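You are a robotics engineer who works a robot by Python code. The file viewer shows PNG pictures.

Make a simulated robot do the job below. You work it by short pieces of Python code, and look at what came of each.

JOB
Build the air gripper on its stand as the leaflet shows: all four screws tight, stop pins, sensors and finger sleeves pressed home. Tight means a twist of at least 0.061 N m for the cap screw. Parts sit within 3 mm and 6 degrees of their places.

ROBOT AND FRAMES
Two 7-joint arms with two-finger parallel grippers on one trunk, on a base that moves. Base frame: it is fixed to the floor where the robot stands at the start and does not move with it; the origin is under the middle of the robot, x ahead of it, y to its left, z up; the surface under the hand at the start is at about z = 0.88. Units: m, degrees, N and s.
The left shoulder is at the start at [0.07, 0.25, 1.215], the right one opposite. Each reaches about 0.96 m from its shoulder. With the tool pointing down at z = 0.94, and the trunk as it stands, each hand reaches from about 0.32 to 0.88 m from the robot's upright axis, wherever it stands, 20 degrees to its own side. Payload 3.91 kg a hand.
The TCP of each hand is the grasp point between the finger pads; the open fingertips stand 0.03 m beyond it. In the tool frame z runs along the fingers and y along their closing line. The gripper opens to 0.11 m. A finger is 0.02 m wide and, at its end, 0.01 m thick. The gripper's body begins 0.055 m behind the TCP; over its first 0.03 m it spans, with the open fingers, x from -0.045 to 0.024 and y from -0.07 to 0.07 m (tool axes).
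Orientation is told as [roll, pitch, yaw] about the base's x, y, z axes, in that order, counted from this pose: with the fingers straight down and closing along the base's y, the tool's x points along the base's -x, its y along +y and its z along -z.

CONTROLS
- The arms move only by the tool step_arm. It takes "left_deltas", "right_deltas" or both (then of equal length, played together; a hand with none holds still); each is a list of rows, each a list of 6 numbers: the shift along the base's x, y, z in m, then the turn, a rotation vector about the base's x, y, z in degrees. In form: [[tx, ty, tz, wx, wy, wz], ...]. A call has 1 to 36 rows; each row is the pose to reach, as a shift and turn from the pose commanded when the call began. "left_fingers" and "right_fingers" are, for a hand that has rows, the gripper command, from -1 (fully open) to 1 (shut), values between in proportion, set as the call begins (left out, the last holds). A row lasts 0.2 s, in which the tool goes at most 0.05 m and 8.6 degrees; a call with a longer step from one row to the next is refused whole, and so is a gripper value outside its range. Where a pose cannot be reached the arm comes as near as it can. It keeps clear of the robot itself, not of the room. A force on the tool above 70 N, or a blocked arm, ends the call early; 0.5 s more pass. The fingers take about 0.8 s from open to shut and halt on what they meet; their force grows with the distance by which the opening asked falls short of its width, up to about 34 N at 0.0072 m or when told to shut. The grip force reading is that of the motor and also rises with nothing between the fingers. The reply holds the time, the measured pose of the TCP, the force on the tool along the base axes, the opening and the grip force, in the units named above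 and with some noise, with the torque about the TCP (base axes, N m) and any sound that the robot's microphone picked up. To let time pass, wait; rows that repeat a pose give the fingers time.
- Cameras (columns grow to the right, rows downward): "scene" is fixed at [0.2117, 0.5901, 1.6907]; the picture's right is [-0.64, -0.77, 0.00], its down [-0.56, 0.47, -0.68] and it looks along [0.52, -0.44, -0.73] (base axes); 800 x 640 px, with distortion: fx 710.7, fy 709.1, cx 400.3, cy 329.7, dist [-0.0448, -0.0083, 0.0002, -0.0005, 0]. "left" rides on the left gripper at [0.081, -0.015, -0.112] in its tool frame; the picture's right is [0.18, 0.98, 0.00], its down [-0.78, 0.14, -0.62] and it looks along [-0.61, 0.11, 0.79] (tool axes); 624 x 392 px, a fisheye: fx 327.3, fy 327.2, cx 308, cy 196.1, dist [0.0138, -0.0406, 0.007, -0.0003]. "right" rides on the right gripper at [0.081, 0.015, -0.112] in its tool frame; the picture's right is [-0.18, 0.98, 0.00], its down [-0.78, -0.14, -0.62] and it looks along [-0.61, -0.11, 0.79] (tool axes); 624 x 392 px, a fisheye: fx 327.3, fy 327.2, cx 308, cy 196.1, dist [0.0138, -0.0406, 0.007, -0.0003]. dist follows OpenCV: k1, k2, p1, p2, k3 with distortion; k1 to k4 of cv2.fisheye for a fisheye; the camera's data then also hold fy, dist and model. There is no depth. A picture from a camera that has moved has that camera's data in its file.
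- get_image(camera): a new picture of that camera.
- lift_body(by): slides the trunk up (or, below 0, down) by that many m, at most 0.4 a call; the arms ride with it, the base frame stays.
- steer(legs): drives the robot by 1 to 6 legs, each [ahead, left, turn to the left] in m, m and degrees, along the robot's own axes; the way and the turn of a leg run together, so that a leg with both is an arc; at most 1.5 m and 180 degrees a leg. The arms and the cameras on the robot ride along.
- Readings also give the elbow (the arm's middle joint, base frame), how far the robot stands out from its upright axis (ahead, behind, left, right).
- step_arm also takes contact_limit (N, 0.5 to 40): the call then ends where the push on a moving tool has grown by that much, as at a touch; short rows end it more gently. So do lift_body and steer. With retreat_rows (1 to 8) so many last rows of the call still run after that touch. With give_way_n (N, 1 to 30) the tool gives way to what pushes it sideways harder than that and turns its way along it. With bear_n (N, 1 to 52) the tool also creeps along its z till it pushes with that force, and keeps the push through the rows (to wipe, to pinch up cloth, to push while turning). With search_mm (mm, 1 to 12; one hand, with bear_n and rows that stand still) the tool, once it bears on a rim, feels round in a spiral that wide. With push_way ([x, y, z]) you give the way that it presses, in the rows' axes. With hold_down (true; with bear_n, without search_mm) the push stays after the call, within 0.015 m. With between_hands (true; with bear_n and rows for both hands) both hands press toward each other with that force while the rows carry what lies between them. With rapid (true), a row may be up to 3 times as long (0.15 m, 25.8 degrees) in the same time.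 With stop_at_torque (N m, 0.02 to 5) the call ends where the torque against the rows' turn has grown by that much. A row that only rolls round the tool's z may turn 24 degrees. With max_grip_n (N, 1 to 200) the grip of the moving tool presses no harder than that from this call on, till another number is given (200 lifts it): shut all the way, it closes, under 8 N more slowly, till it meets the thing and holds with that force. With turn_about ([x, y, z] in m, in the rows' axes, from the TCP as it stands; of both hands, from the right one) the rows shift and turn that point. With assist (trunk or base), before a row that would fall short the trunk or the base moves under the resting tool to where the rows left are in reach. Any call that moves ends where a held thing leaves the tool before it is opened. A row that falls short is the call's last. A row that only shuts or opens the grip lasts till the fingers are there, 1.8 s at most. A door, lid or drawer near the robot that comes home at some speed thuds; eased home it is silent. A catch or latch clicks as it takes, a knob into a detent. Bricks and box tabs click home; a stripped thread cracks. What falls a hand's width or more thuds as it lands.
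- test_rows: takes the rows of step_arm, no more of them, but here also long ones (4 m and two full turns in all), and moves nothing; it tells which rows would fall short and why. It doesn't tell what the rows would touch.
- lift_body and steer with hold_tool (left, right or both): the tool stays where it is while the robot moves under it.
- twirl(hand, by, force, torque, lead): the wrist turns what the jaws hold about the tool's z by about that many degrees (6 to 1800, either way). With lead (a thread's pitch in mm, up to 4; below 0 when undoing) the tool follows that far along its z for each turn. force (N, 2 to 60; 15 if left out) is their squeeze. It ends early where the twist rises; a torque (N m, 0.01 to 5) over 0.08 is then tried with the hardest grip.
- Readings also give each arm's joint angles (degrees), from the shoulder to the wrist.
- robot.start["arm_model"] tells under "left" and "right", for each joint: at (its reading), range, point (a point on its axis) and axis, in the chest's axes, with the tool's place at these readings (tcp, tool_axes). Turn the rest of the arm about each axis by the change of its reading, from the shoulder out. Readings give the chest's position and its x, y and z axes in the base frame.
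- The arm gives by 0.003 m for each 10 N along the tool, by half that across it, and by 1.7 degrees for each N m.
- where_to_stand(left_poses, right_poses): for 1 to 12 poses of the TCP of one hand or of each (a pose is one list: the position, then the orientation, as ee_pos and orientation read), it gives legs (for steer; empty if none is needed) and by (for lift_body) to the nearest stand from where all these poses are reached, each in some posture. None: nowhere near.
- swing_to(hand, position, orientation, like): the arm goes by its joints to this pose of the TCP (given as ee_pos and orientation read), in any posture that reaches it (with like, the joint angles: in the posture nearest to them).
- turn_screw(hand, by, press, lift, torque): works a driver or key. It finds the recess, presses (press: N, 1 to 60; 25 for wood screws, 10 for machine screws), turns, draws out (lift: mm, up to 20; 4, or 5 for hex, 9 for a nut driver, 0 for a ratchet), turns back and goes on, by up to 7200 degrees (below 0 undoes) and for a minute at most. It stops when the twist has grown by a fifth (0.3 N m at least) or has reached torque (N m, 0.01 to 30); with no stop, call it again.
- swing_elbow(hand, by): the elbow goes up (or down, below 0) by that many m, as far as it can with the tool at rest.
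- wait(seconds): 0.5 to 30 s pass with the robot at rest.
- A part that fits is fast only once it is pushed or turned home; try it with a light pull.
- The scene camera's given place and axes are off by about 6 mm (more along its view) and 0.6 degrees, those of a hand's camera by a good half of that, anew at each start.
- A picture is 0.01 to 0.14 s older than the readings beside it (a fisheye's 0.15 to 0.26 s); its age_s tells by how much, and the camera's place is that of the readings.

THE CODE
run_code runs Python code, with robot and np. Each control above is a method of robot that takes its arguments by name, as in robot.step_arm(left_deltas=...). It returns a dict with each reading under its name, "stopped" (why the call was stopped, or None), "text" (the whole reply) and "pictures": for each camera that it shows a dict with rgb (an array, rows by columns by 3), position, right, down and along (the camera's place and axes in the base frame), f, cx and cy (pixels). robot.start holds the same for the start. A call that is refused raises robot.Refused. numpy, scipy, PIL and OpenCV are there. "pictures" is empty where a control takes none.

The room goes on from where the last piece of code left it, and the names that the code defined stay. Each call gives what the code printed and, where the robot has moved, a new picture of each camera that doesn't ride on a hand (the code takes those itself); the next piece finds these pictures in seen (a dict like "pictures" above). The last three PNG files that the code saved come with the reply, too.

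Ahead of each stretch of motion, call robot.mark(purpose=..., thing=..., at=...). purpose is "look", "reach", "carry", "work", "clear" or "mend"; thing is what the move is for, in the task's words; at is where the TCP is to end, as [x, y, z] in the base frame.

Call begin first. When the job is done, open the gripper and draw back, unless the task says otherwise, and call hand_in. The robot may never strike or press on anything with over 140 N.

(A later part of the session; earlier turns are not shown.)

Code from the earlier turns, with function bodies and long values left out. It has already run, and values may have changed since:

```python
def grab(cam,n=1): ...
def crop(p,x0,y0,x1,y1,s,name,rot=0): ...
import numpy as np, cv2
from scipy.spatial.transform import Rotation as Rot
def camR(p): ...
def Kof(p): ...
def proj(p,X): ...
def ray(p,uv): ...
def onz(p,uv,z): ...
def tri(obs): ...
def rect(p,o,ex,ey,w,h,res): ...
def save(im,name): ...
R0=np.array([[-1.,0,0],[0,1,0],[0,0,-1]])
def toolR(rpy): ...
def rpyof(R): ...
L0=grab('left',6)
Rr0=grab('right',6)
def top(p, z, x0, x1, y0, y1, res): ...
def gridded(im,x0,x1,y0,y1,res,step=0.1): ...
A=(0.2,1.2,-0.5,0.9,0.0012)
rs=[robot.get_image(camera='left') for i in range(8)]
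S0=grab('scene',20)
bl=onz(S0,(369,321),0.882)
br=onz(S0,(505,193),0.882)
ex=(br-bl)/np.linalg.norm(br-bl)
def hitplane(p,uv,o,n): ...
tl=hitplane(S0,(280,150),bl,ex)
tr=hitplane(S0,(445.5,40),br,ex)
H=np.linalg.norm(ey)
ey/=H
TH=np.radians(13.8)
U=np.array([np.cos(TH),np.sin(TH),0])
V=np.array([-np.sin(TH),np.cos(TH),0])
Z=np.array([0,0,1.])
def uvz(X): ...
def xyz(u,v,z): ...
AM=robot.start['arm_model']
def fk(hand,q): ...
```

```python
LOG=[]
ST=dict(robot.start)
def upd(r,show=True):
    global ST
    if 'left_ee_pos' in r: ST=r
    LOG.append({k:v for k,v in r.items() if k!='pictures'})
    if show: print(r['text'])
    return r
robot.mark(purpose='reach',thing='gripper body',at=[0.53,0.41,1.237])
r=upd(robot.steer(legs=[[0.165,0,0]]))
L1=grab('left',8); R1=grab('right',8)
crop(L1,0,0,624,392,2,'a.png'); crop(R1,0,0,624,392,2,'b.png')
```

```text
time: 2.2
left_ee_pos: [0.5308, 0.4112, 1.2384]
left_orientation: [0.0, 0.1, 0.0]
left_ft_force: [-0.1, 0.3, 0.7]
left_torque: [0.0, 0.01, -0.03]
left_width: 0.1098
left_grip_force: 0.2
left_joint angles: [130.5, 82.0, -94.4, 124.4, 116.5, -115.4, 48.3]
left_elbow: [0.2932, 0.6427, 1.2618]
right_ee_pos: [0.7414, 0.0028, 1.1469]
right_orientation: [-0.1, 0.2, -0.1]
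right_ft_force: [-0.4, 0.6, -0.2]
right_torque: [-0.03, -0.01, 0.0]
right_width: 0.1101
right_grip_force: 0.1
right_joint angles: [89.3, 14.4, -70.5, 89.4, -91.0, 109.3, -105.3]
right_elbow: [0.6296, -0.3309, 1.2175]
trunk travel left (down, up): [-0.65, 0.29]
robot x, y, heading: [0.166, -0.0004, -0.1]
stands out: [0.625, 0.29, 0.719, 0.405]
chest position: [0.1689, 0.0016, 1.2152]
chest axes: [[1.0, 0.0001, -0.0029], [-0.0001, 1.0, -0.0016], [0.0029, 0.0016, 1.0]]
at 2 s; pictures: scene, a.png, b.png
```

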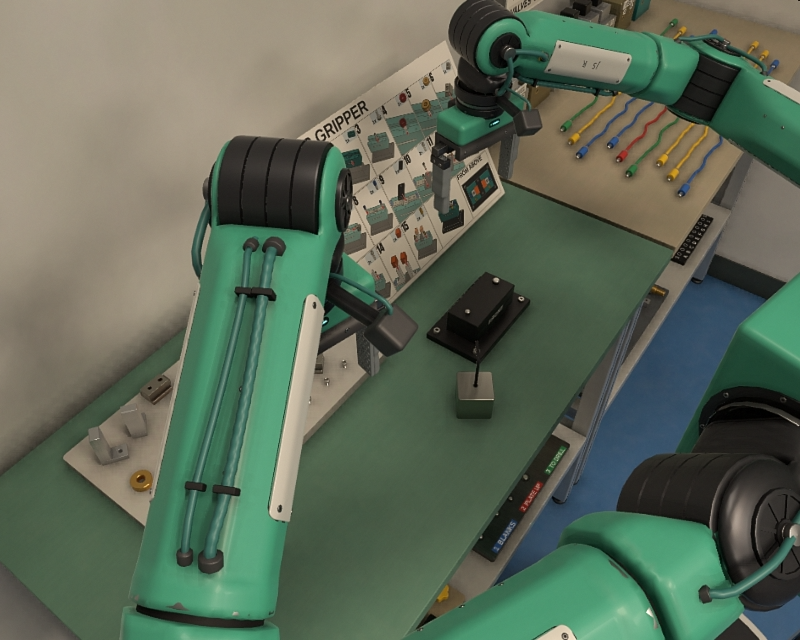

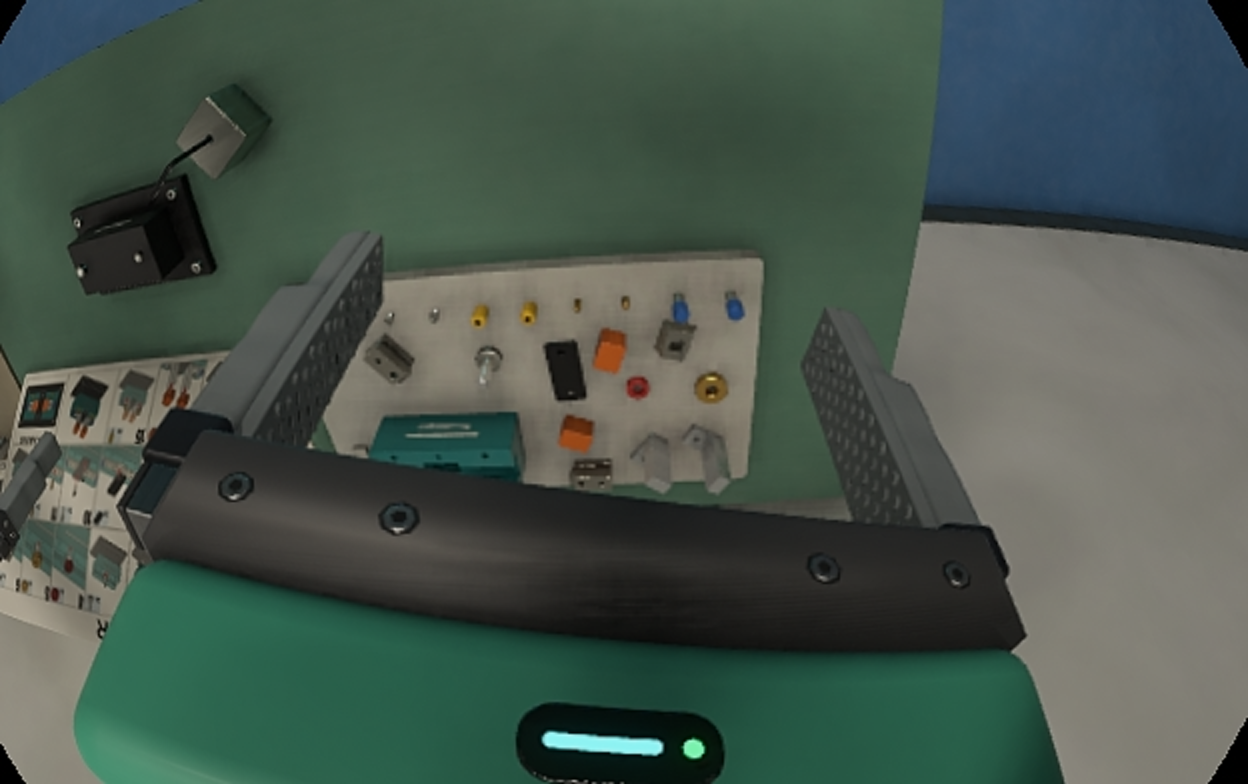

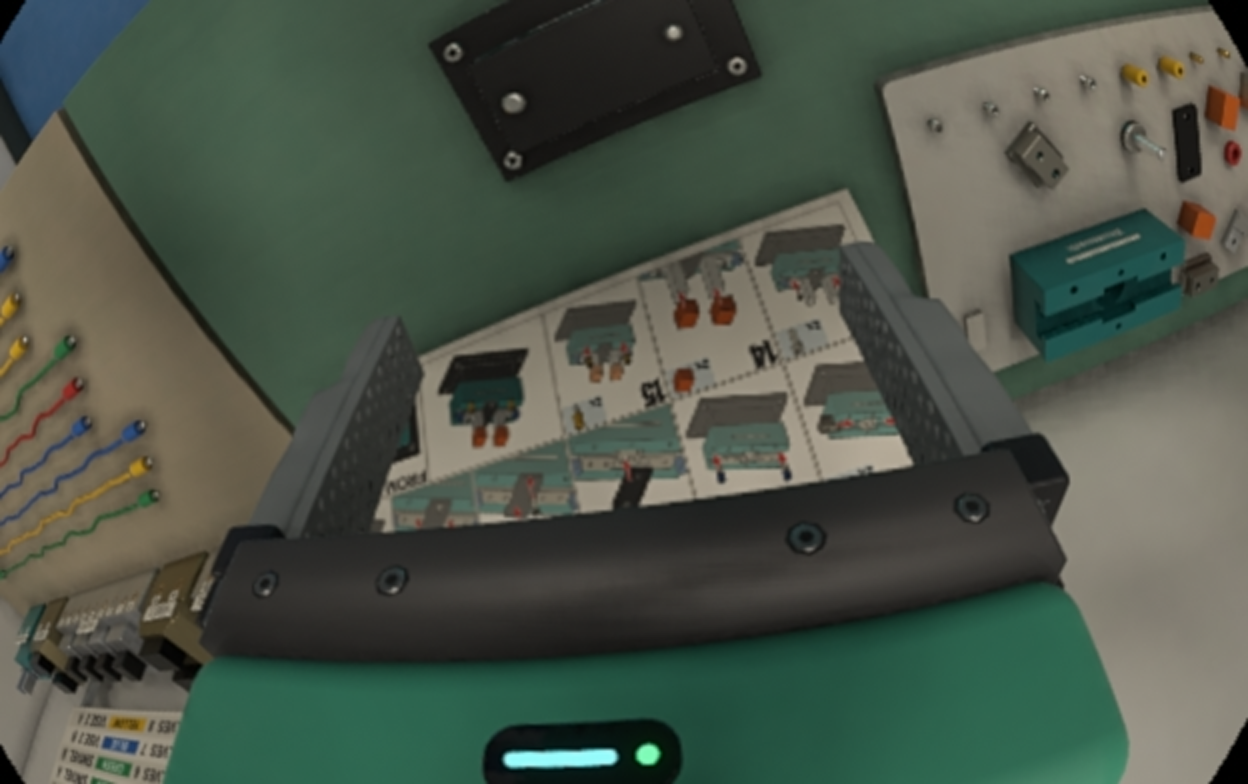

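```python
for i in range(5):
    p=robot.get_image(camera='left')['pictures']['left']; print(p['position'],p['along'],p['right'],p['age_s'])
for i in range(4):
    r=upd(robot.wait(seconds=0.5),False); p=robot.get_image(camera='left')['pictures']['left']
    print(r['time'],r['left_ee_pos'],r['left_orientation'],r['right_ee_pos'],r['right_orientation'],r['left_ft_force'],p['position'],p['along'])
print(r['text'])
```

```text
[0.4484 0.3969 1.3488] [ 0.6039  0.1072 -0.7898] [-0.1766  0.9843 -0.0015] 0.203
[0.4484 0.3969 1.3488] [ 0.6039  0.1072 -0.7898] [-0.1766  0.9843 -0.0015] 0.203
[0.4484 0.3969 1.3488] [ 0.6039  0.1072 -0.7898] [-0.1766  0.9843 -0.0015] 0.203
[0.4484 0.3969 1.3488] [ 0.6039  0.1072 -0.7898] [-0.1766  0.9843 -0.0015] 0.203
[0.4484 0.3969 1.3488] [ 0.6039  0.1072 -0.7898] [-0.1766  0.9843 -0.0015] 0.203
2.7 [0.5305, 0.4098, 1.2371] [0.0, 0.1, 0.0] [0.7431, 0.0026, 1.1462] [-0.1, 0.2, -0.1] [0.1, 0.1, -0.1] [0.4498 0.3969 1.3494] [ 0.6043  0.1074 -0.7895]
3.2 [0.5305, 0.4098, 1.2371] [0.0, 0.1, 0.0] [0.7431, 0.0026, 1.1462] [-0.1, 0.2, -0.1] [-0.2, 0.0, 0.4] [0.4498 0.397  1.3494] [ 0.6044  0.1074 -0.7894]
3.8 [0.5305, 0.4099, 1.2371] [0.0, 0.1, 0.0] [0.7431, 0.0026, 1.1462] [-0.1, 0.2, -0.1] [0.3, 0.4, 0.8] [0.4498 0.397  1.3494] [ 0.6044  0.1074 -0.7894]
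4.3 [0.5305, 0.4099, 1.2371] [0.0, 0.1, 0.0] [0.7431, 0.0026, 1.1462] [-0.1, 0.2, -0.1] [0.0, 1.2, 1.2] [0.4498 0.397  1.3494] [ 0.6044  0.1074 -0.7894]
time: 4.3
left_ee_pos: [0.5305, 0.4099, 1.2371]
left_orientation: [0.0, 0.1, 0.0]
left_ft_force: [0.0, 1.2, 1.2]
left_mean force: [-0.02, 0.08, -0.12]
left_torque: [0.02, -0.01, -0.05]
left_width: 0.1098
left_grip_force: 0.0
left_joint angles: [130.5, 82.0, -94.4, 124.4, 116.5, -115.4, 48.3]
left_elbow: [0.2932, 0.6427, 1.2618]
right_ee_pos: [0.7431, 0.0026, 1.1462]
right_orientation: [-0.1, 0.2, -0.1]
right_ft_force: [-0.2, -0.8, -0.5]
right_mean force: [0.25, 0.09, 0.29]
right_torque: [0.01, 0.02, 0.01]
right_width: 0.1101
right_grip_force: 0.1
right_joint angles: [89.3, 14.4, -70.5, 89.3, -91.0, 109.3, -105.3]
right_elbow: [0.6296, -0.3309, 1.2175]
trunk travel left (down, up): [-0.65, 0.29]
robot x, y, heading: [0.1658, -0.0004, -0.1]
stands out: [0.626, 0.29, 0.719, 0.405]
chest position: [0.1693, 0.0016, 1.2152]
chest axes: [[1.0, 0.0001, -0.0034], [-0.0001, 1.0, -0.0016], [0.0034, 0.0016, 1.0]]
at 4 s; pictures: scene
```

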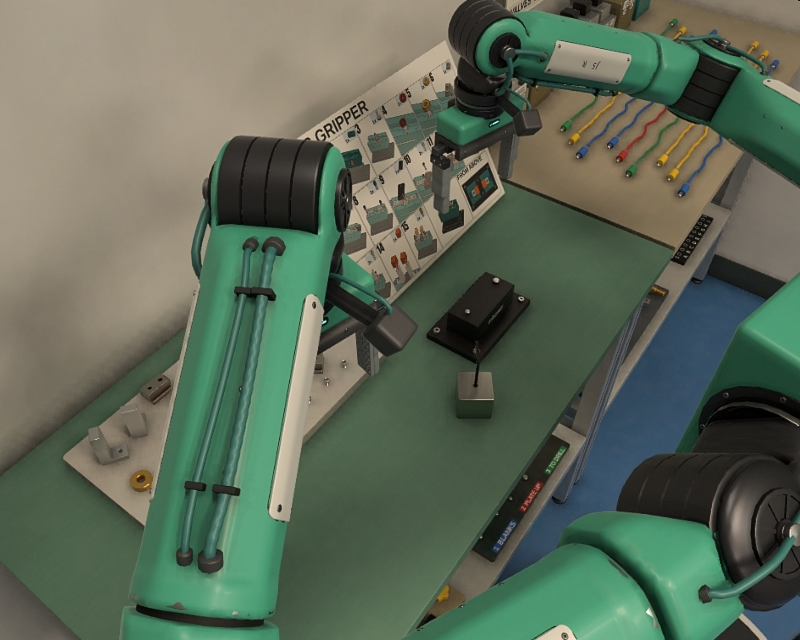

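```python
L1=grab('left',12); R1=grab('right',24); S1=grab('scene',8)
LF=(tl.copy(),ex.copy(),ey.copy())
save(rect(R1,tl+ey*0.10,ex,ey,0.42,0.20,0.0003),'a.png')
crop(S1,410,255,550,430,7,'b.png')
crop(R1,430,10,624,190,6,'c.png')
```

```text
at 4 s; pictures: a.png, b.png, c.png
```

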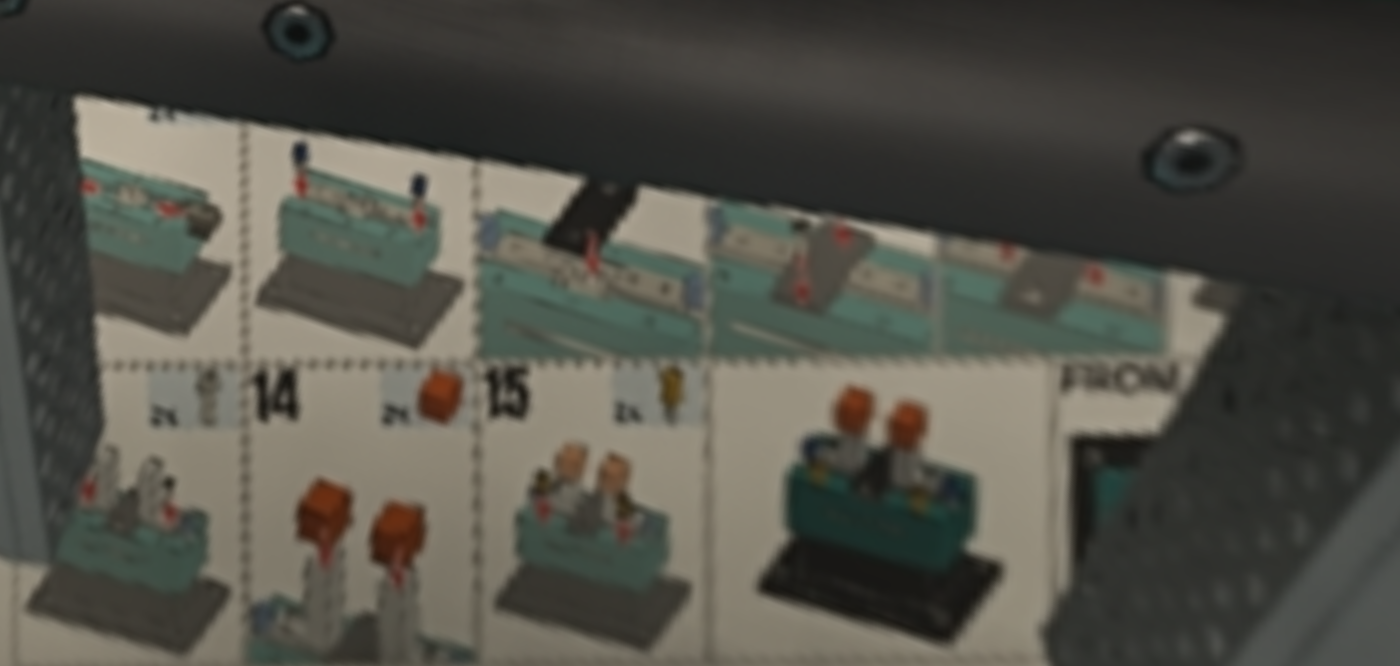

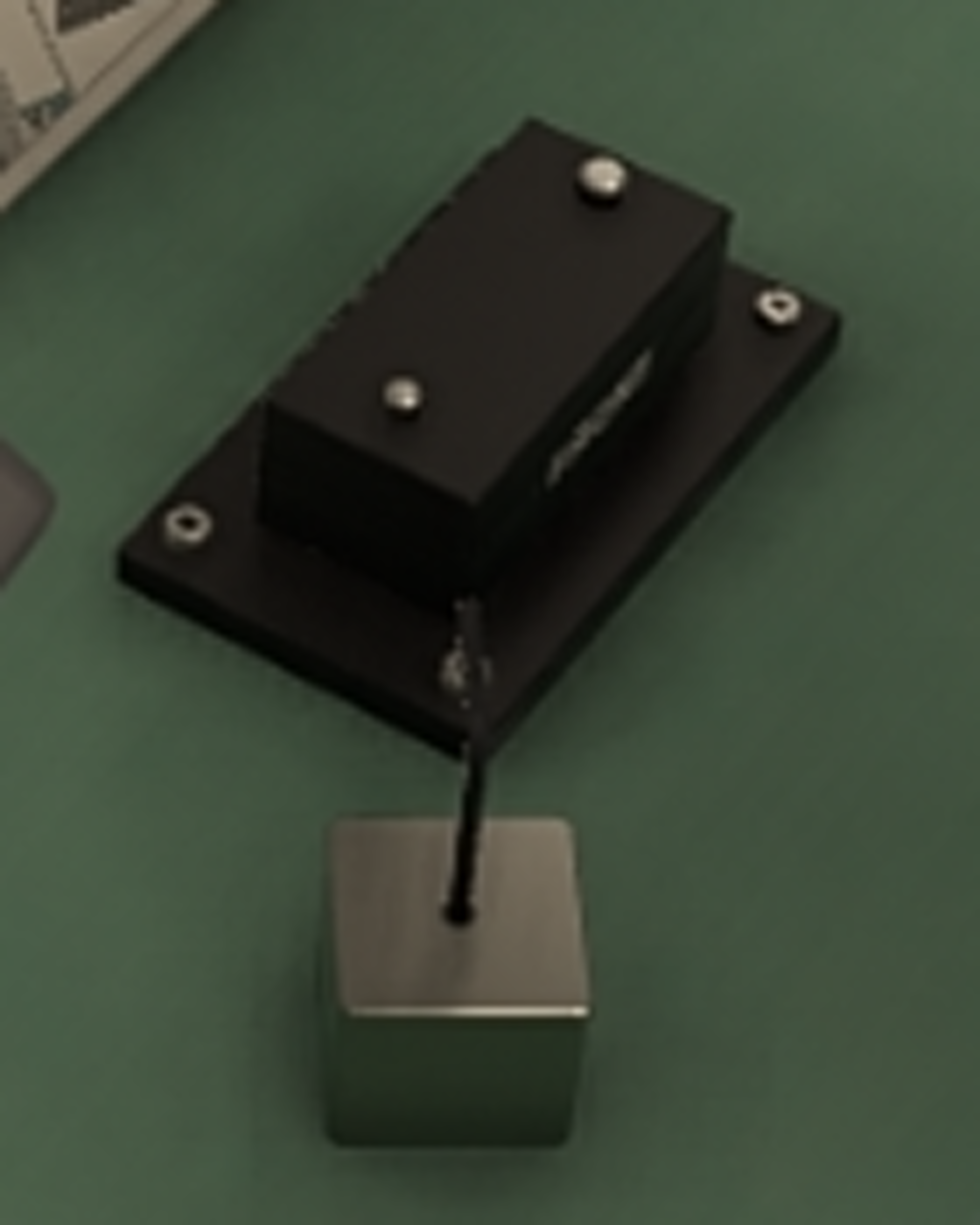

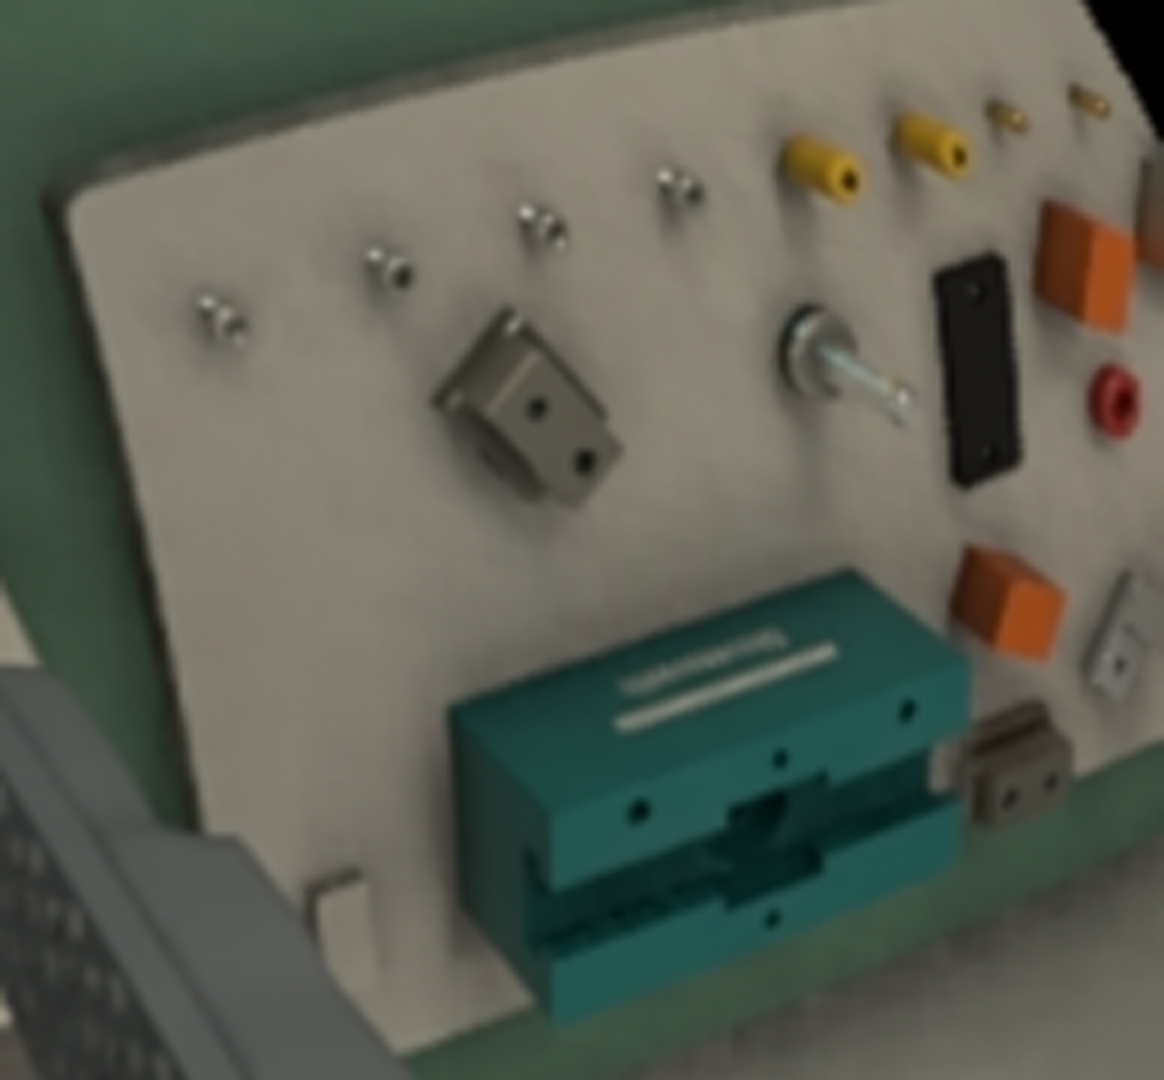

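```python
lib2=r'''
from scipy.spatial.transform import Slerp
def pose(h): return np.array(ST[h+'_ee_pos'],float), toolR(ST[h+'_orientation'])
def RZ(a): return Rot.from_euler('z',a,degrees=True).as_matrix()
def Rb(yaw,pitch=0,roll=0):
    """tool rotation, yaw counted in the bench frame; pitch>0 tips the fingers forward"""
    return RZ(np.degrees(TH)+yaw)@Rot.from_euler('y',-pitch,degrees=True).as_matrix()@Rot.from_euler('x',roll,degrees=True).as_matrix()@R0
def mkrows(h,wps,step=0.04,astep=7.0,blend=0.02,n=None,start=None):
    p0,Q0=pose(h) if start is None else start
    ps=[p0]; Rs=[Q0]
    for w in wps:
        ps.append(np.array(w[0],float) if w[0] is not None else ps[-1]); Rs.append(w[1] if w[1] is not None else Rs[-1])
    D=[np.zeros(6)]; prev=np.zeros(3)
    for i in range(len(ps)-1):
        rv=Rot.from_matrix(Rs[i+1]@Rs[i].T).as_rotvec()
        c=max(np.linalg.norm(ps[i+1]-ps[i])/step,np.degrees(np.linalg.norm(rv))/astep)
        m=max(1,int(np.ceil(c*40)))
        for t in np.arange(1,m+1)/m:
            R=Rot.from_rotvec(rv*t).as_matrix()@Rs[i]
            q=np.degrees(Rot.from_matrix(R@Q0.T).as_rotvec())
            nq=np.linalg.norm(q)
            if nq>90:
                alt=q*(nq-360)/nq
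                if np.linalg.norm(alt-prev)<np.linalg.norm(q-prev): q=alt
            prev=q
            D.append(np.r_[ps[i]+(ps[i+1]-ps[i])*t-p0,q])
    D=np.array(D)
    k=max(1,int(2*blend/step*40))
    E=np.vstack([np.repeat(D[:1],k,0),D,np.repeat(D[-1:],k,0)])
    ker=np.ones(k)/k
    E=np.stack([np.convolve(E[:,j],ker,'valid') for j in range(6)],1)
    d=np.diff(E,axis=0); s=np.r_[0,np.cumsum(np.maximum(np.linalg.norm(d[:,:3],axis=1)/step,np.linalg.norm(d[:,3:],axis=1)/astep)+1e-9)]
    L=s[-1]
    N=n or (int(np.ceil(L))+1 if L>0.5 else 1)
    w=np.ones(N)
    if N>=2: w[0]=0.55; w[-1]=0.45
    if N==2: w[:]=1
    t=np.cumsum(w)/w.sum()*L
    return np.stack([np.interp(t,s,E[:,j]) for j in range(6)],1)
def brief(r,hs=('left',)):
    o=f"t={r['time']} stopped={r['stopped']}"
    for h in hs:
        p,R=pose(h); e=rpyof(RZ(-np.degrees(TH))@R)
        o+=f"\n {h}: uvz={uvz(p).round(4)} rpy_b={e.round(1)} F={r[h+'_ft_force']} mean={r.get(h+'_mean force')} T={r[h+'_torque']} w={r[h+'_width']} g={r[h+'_grip_force']} q={r[h+'_joint angles']}"
    known=('time','left_','right_','trunk','robot x','stands','chest')
    for l in r['text'].split('\n'):
        if not l.startswith(known): o+='\n  >> '+l
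    print(o)
def fcmd(w): return float(np.clip(1-2*w/0.11,-1,1))
def go(h,wps,w=None,hold=0,test=False,step=0.04,astep=7.0,blend=0.02,n=None,quiet=False,**kw):
    rows=mkrows(h,wps,step,astep,blend,n)
    if hold: rows=np.vstack([rows,np.repeat(rows[-1:],hold,0)])
    a={h+'_deltas':np.round(rows,5).tolist()}
    if test:
        print(len(rows),'rows;',robot.test_rows(**a)['text']); return
    if w is not None: a[h+'_fingers']=fcmd(w)
    r=upd(robot.step_arm(**a,**kw),False)
    if not quiet: brief(r,(h,))
    return r
def go2(wl,wr,wleft=None,wright=None,test=False,step=0.04,astep=7.0,blend=0.02,**kw):
    n=max(len(mkrows('left',wl,step,astep,blend)),len(mkrows('right',wr,step,astep,blend)))
    a=dict(left_deltas=np.round(mkrows('left',wl,step,astep,blend,n),5).tolist(),right_deltas=np.round(mkrows('right',wr,step,astep,blend,n),5).tolist())
    if test:
        print(n,'rows;',robot.test_rows(**a)['text']); return
    if wleft is not None: a['left_fingers']=fcmd(wleft)
    if wright is not None: a['right_fingers']=fcmd(wright)
    r=upd(robot.step_arm(**a,**kw),False); brief(r,('left','right')); return r
def mark(purpose,thing,at): robot.mark(purpose=purpose,thing=thing,at=[round(float(v),4) for v in at])
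CAMOFF={'left':np.array([0.081,-0.015,-0.112]),'right':np.array([0.081,0.015,-0.112])}
'''
open('lib2.py','w').write(lib2); exec(lib2)
print(uvz(tl),uvz(bl),uvz(br))
nrm=np.cross(ey,ex); print(uvz(nrm))
c=tl+ex*0.235+ey*0.13
cam=c+nrm*0.225
Rl=Rb(10,37)
tcp=cam-Rl@CAMOFF['right']; print(uvz(cam),uvz(tcp),(tcp+Rl@[0,0,0.03]-tl)@nrm)
go('right',[(tcp,Rl)],test=True)
# predicted view
def fakecam(h,p,R):
    q=dict(L1 if h=='left' else R1); 
    p0,Q0=(np.array([0.5305,0.4099,1.2371]),toolR([0,0.1,0])) if h=='left' else (np.array([0.7431,0.0026,1.1462]),toolR([-0.1,0.2,-0.1]))
    M=R@Q0.T
    for k in ('right','down','along'): q[k]=M@q[k]
    q['position']=p+M@(q['position']-p0); return q
fc=fakecam('right',tcp,Rl)
im=R1['rgb'].copy()
for i in range(6):
    for j in range(3):
        uv=proj(fc,tl+ex*(0.042+0.0665*i)+ey*(0.072+0.087*j)); cv2.putText(im,str(j*6+i+1),tuple(int(v) for v in uv),0,0.5,(255,255,0),2)
save(im,'a.png')
```

```text
[ 0.9863 -0.068   1.137 ] [ 0.8388 -0.0673  0.882 ] [ 0.8369 -0.4836  0.882 ]
[-0.8652  0.004   0.5015]
[ 0.7253 -0.3018  1.1373] [ 0.858  -0.2936  1.0966] 0.06243791449122485
8 rows; every row is in reach
at 4 s; pictures: scene, a.png
```

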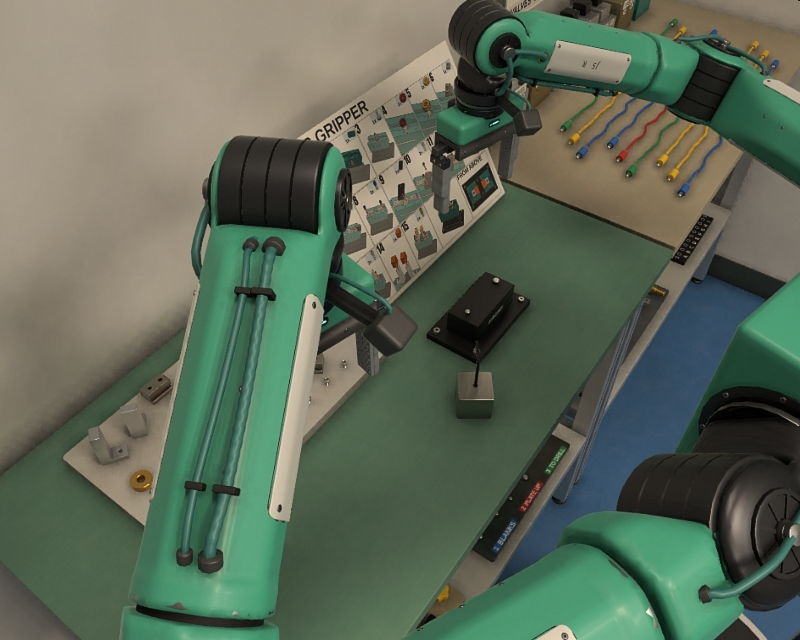

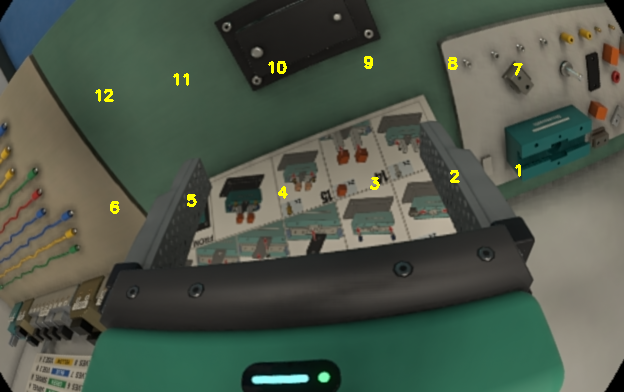

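```python
cam=c+nrm*0.215
Rl=Rb(10,36); tcp=cam-Rl@CAMOFF['right']
pl=xyz(0.815,0.19,1.07)
go2([(pl,Rb(-12))],[(tcp,Rl)],test=True)
mark('look','leaflet',tcp)
r=go2([(pl,Rb(-12))],[(tcp,Rl)])
print(uvz(tcp))
L2=grab('left',12); R2=grab('right',24)
save(rect(R2,tl+ey*0.02,ex,ey,0.42,0.21,0.00025),'a.png')
crop(L2,0,0,624,300,2.5,'b.png')
```

```text
8 rows; every row is in reach
t=7.0 stopped=None
 left: uvz=[0.8151 0.1886 1.0712] rpy_b=[ -0.1   0.1 -12.2] F=[0.1, 0.5, -1.4] mean=None T=[-0.01, 0.03, -0.02] w=0.1098 g=0.1 q=[107.6, 60.9, -105.8, 100.2, 98.3, -88.1, 39.6]
 right: uvz=[ 0.8648 -0.295   1.0905] rpy_b=[  0.3 -36.1  10. ] F=[-0.2, 0.3, -0.7] mean=None T=[-0.04, 0.01, -0.03] w=0.1101 g=0.0 q=[86.5, 29.3, -80.1, 88.0, -114.3, 68.1, -142.9]
  >> left joints allow a turn about the tool's z of: [210.0, -130.0]
  >> right joints allow a turn about the tool's z of: [350.0, -30.0]
[ 0.8659 -0.2938  1.0893]
at 7 s; pictures: scene, a.png, b.png
```

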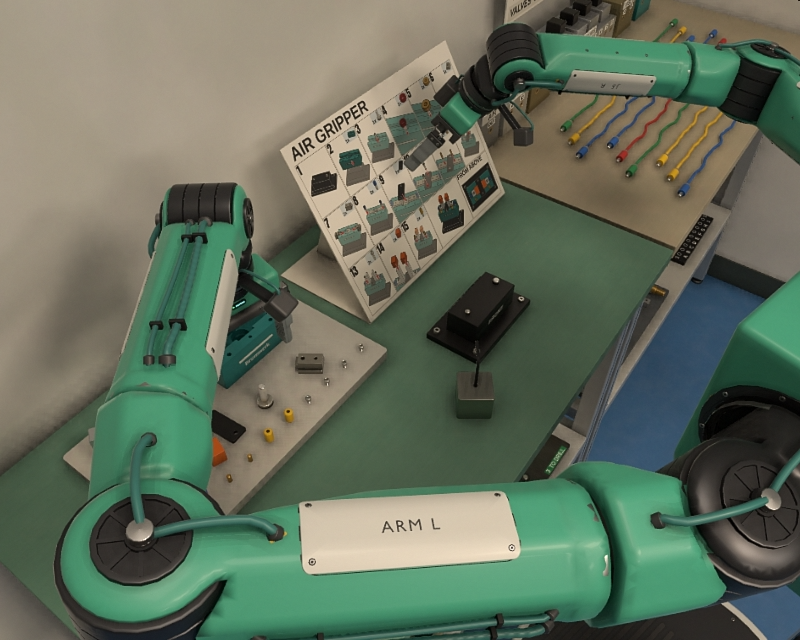

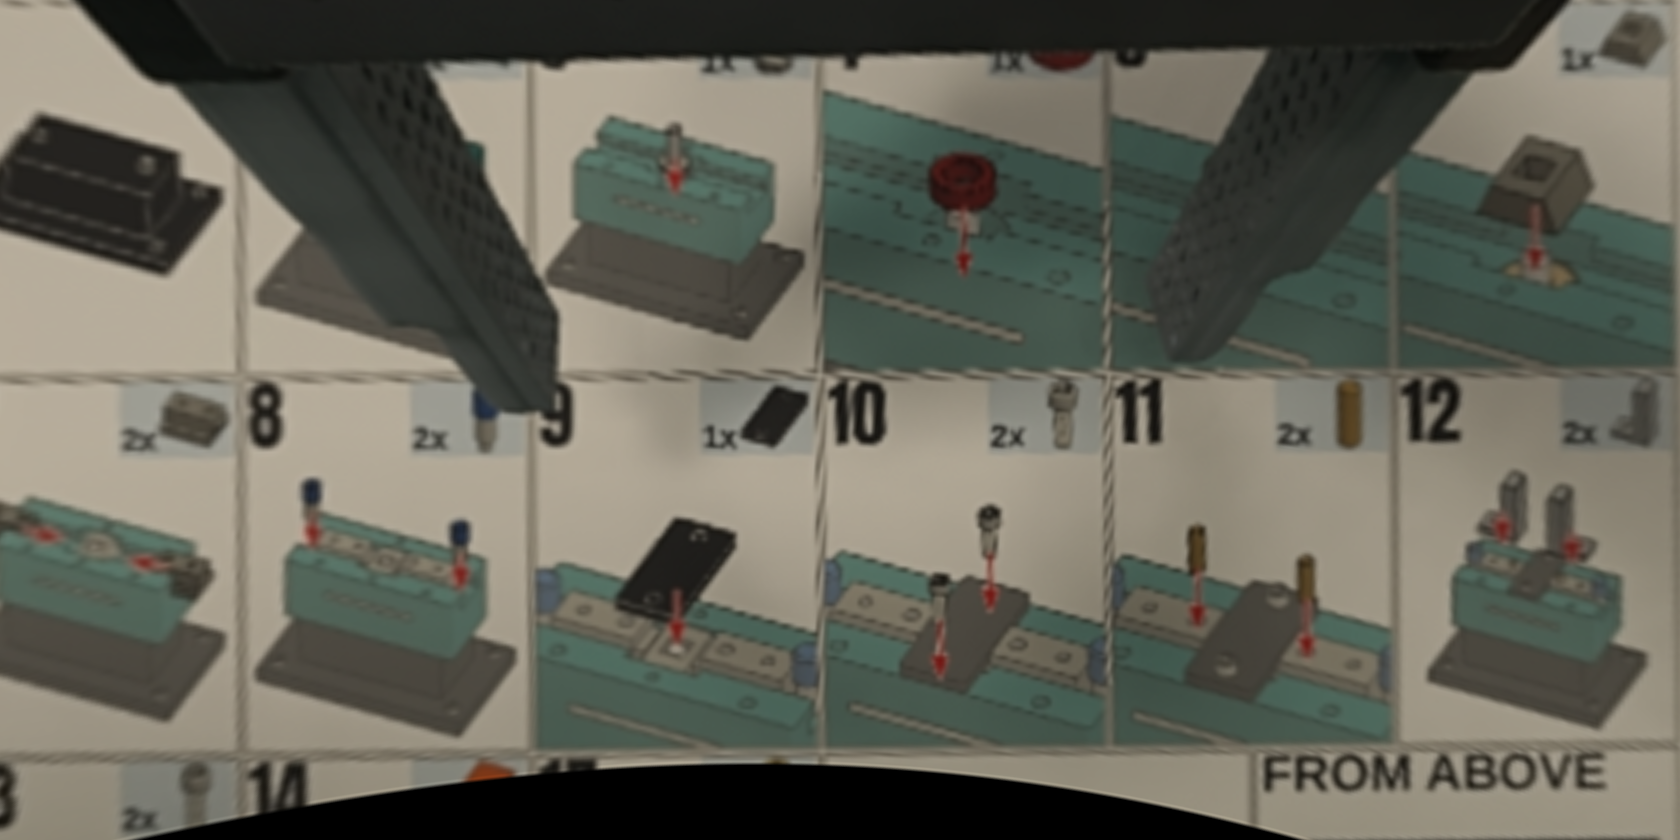

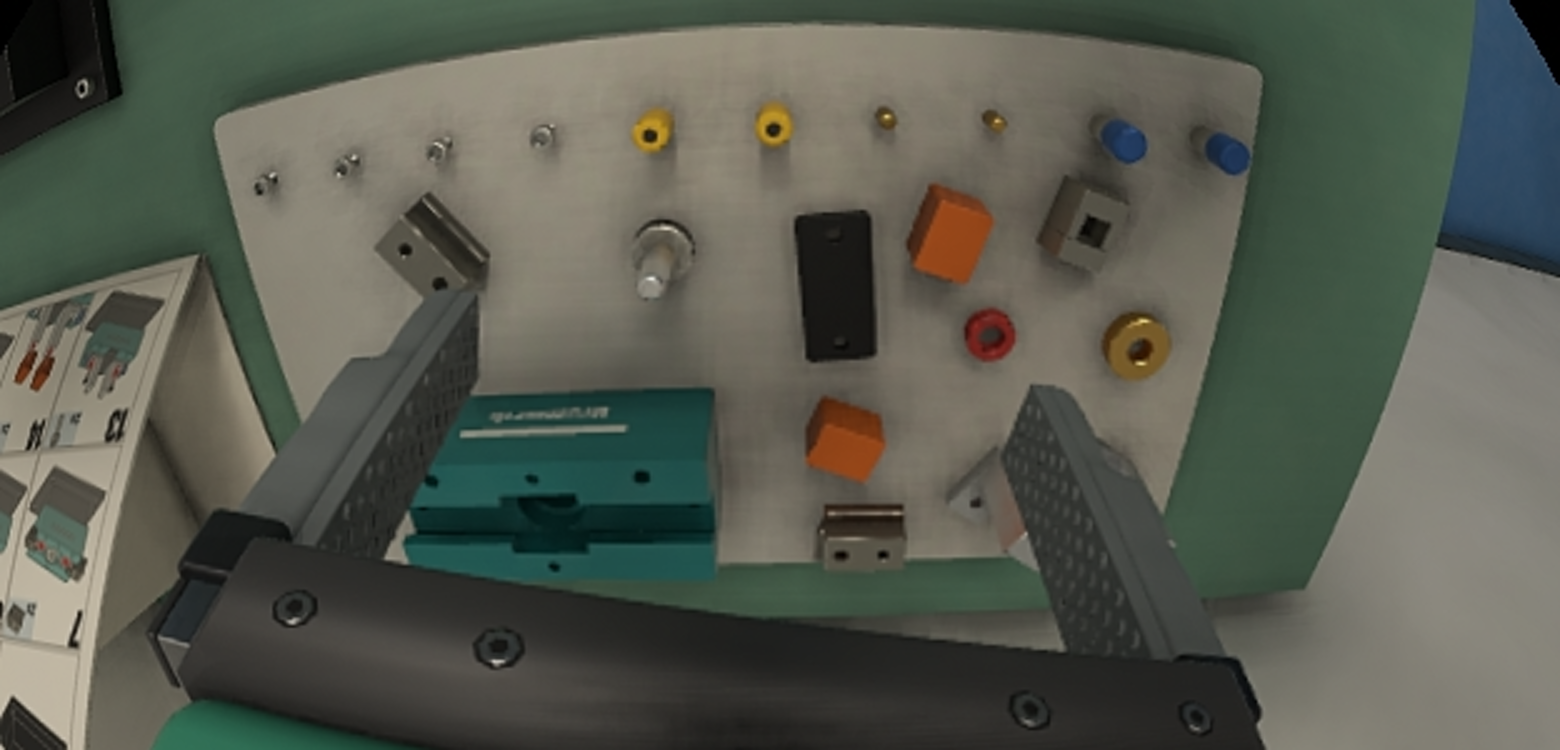

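```python
def zoom(p,x0,y0,x1,y1,s,name=None,gam=1.0,pts=None,ticks=True):
    im=p['f32'] if 'f32' in p else p['rgb'].astype(np.float32)
    c=cv2.resize(im[y0:y1,x0:x1],None,fx=s,fy=s,interpolation=cv2.INTER_CUBIC)
    c=(np.clip(c/255,0,1)**gam*255).astype(np.uint8)
    if ticks:
        st=10 if s>=4 else 20
        for x in range(int(np.ceil(x0/st)*st),x1,st):
            X=int((x-x0+.5)*s); cv2.line(c,(X,0),(X,8),(255,255,0),1); cv2.putText(c,str(x),(X-12,20),0,0.38,(255,255,0),1)
        for y in range(int(np.ceil(y0/st)*st),y1,st):
            Y=int((y-y0+.5)*s); cv2.line(c,(0,Y),(8,Y),(255,255,0),1); cv2.putText(c,str(y),(10,Y+4),0,0.38,(255,255,0),1)
    if pts is not None:
        for uv in np.reshape(pts,(-1,2)):
            cv2.circle(c,(int(round(((uv[0]-x0+.5)*s-.5)*16)),int(round(((uv[1]-y0+.5)*s-.5)*16))),20,(255,0,255),-1,cv2.LINE_AA,4)
    if name: save(c,name)
    return c
zoom(L2,80,20,330,240,6,'a.png',0.8); zoom(L2,300,20,520,240,6,'b.png',0.8)
save(rect(R2,tl+ey*0.02+ex*0.33,ex,ey,0.095,0.2,0.00018),'c.png')
```

```text
at 7 s; pictures: a.png, b.png, c.png
```

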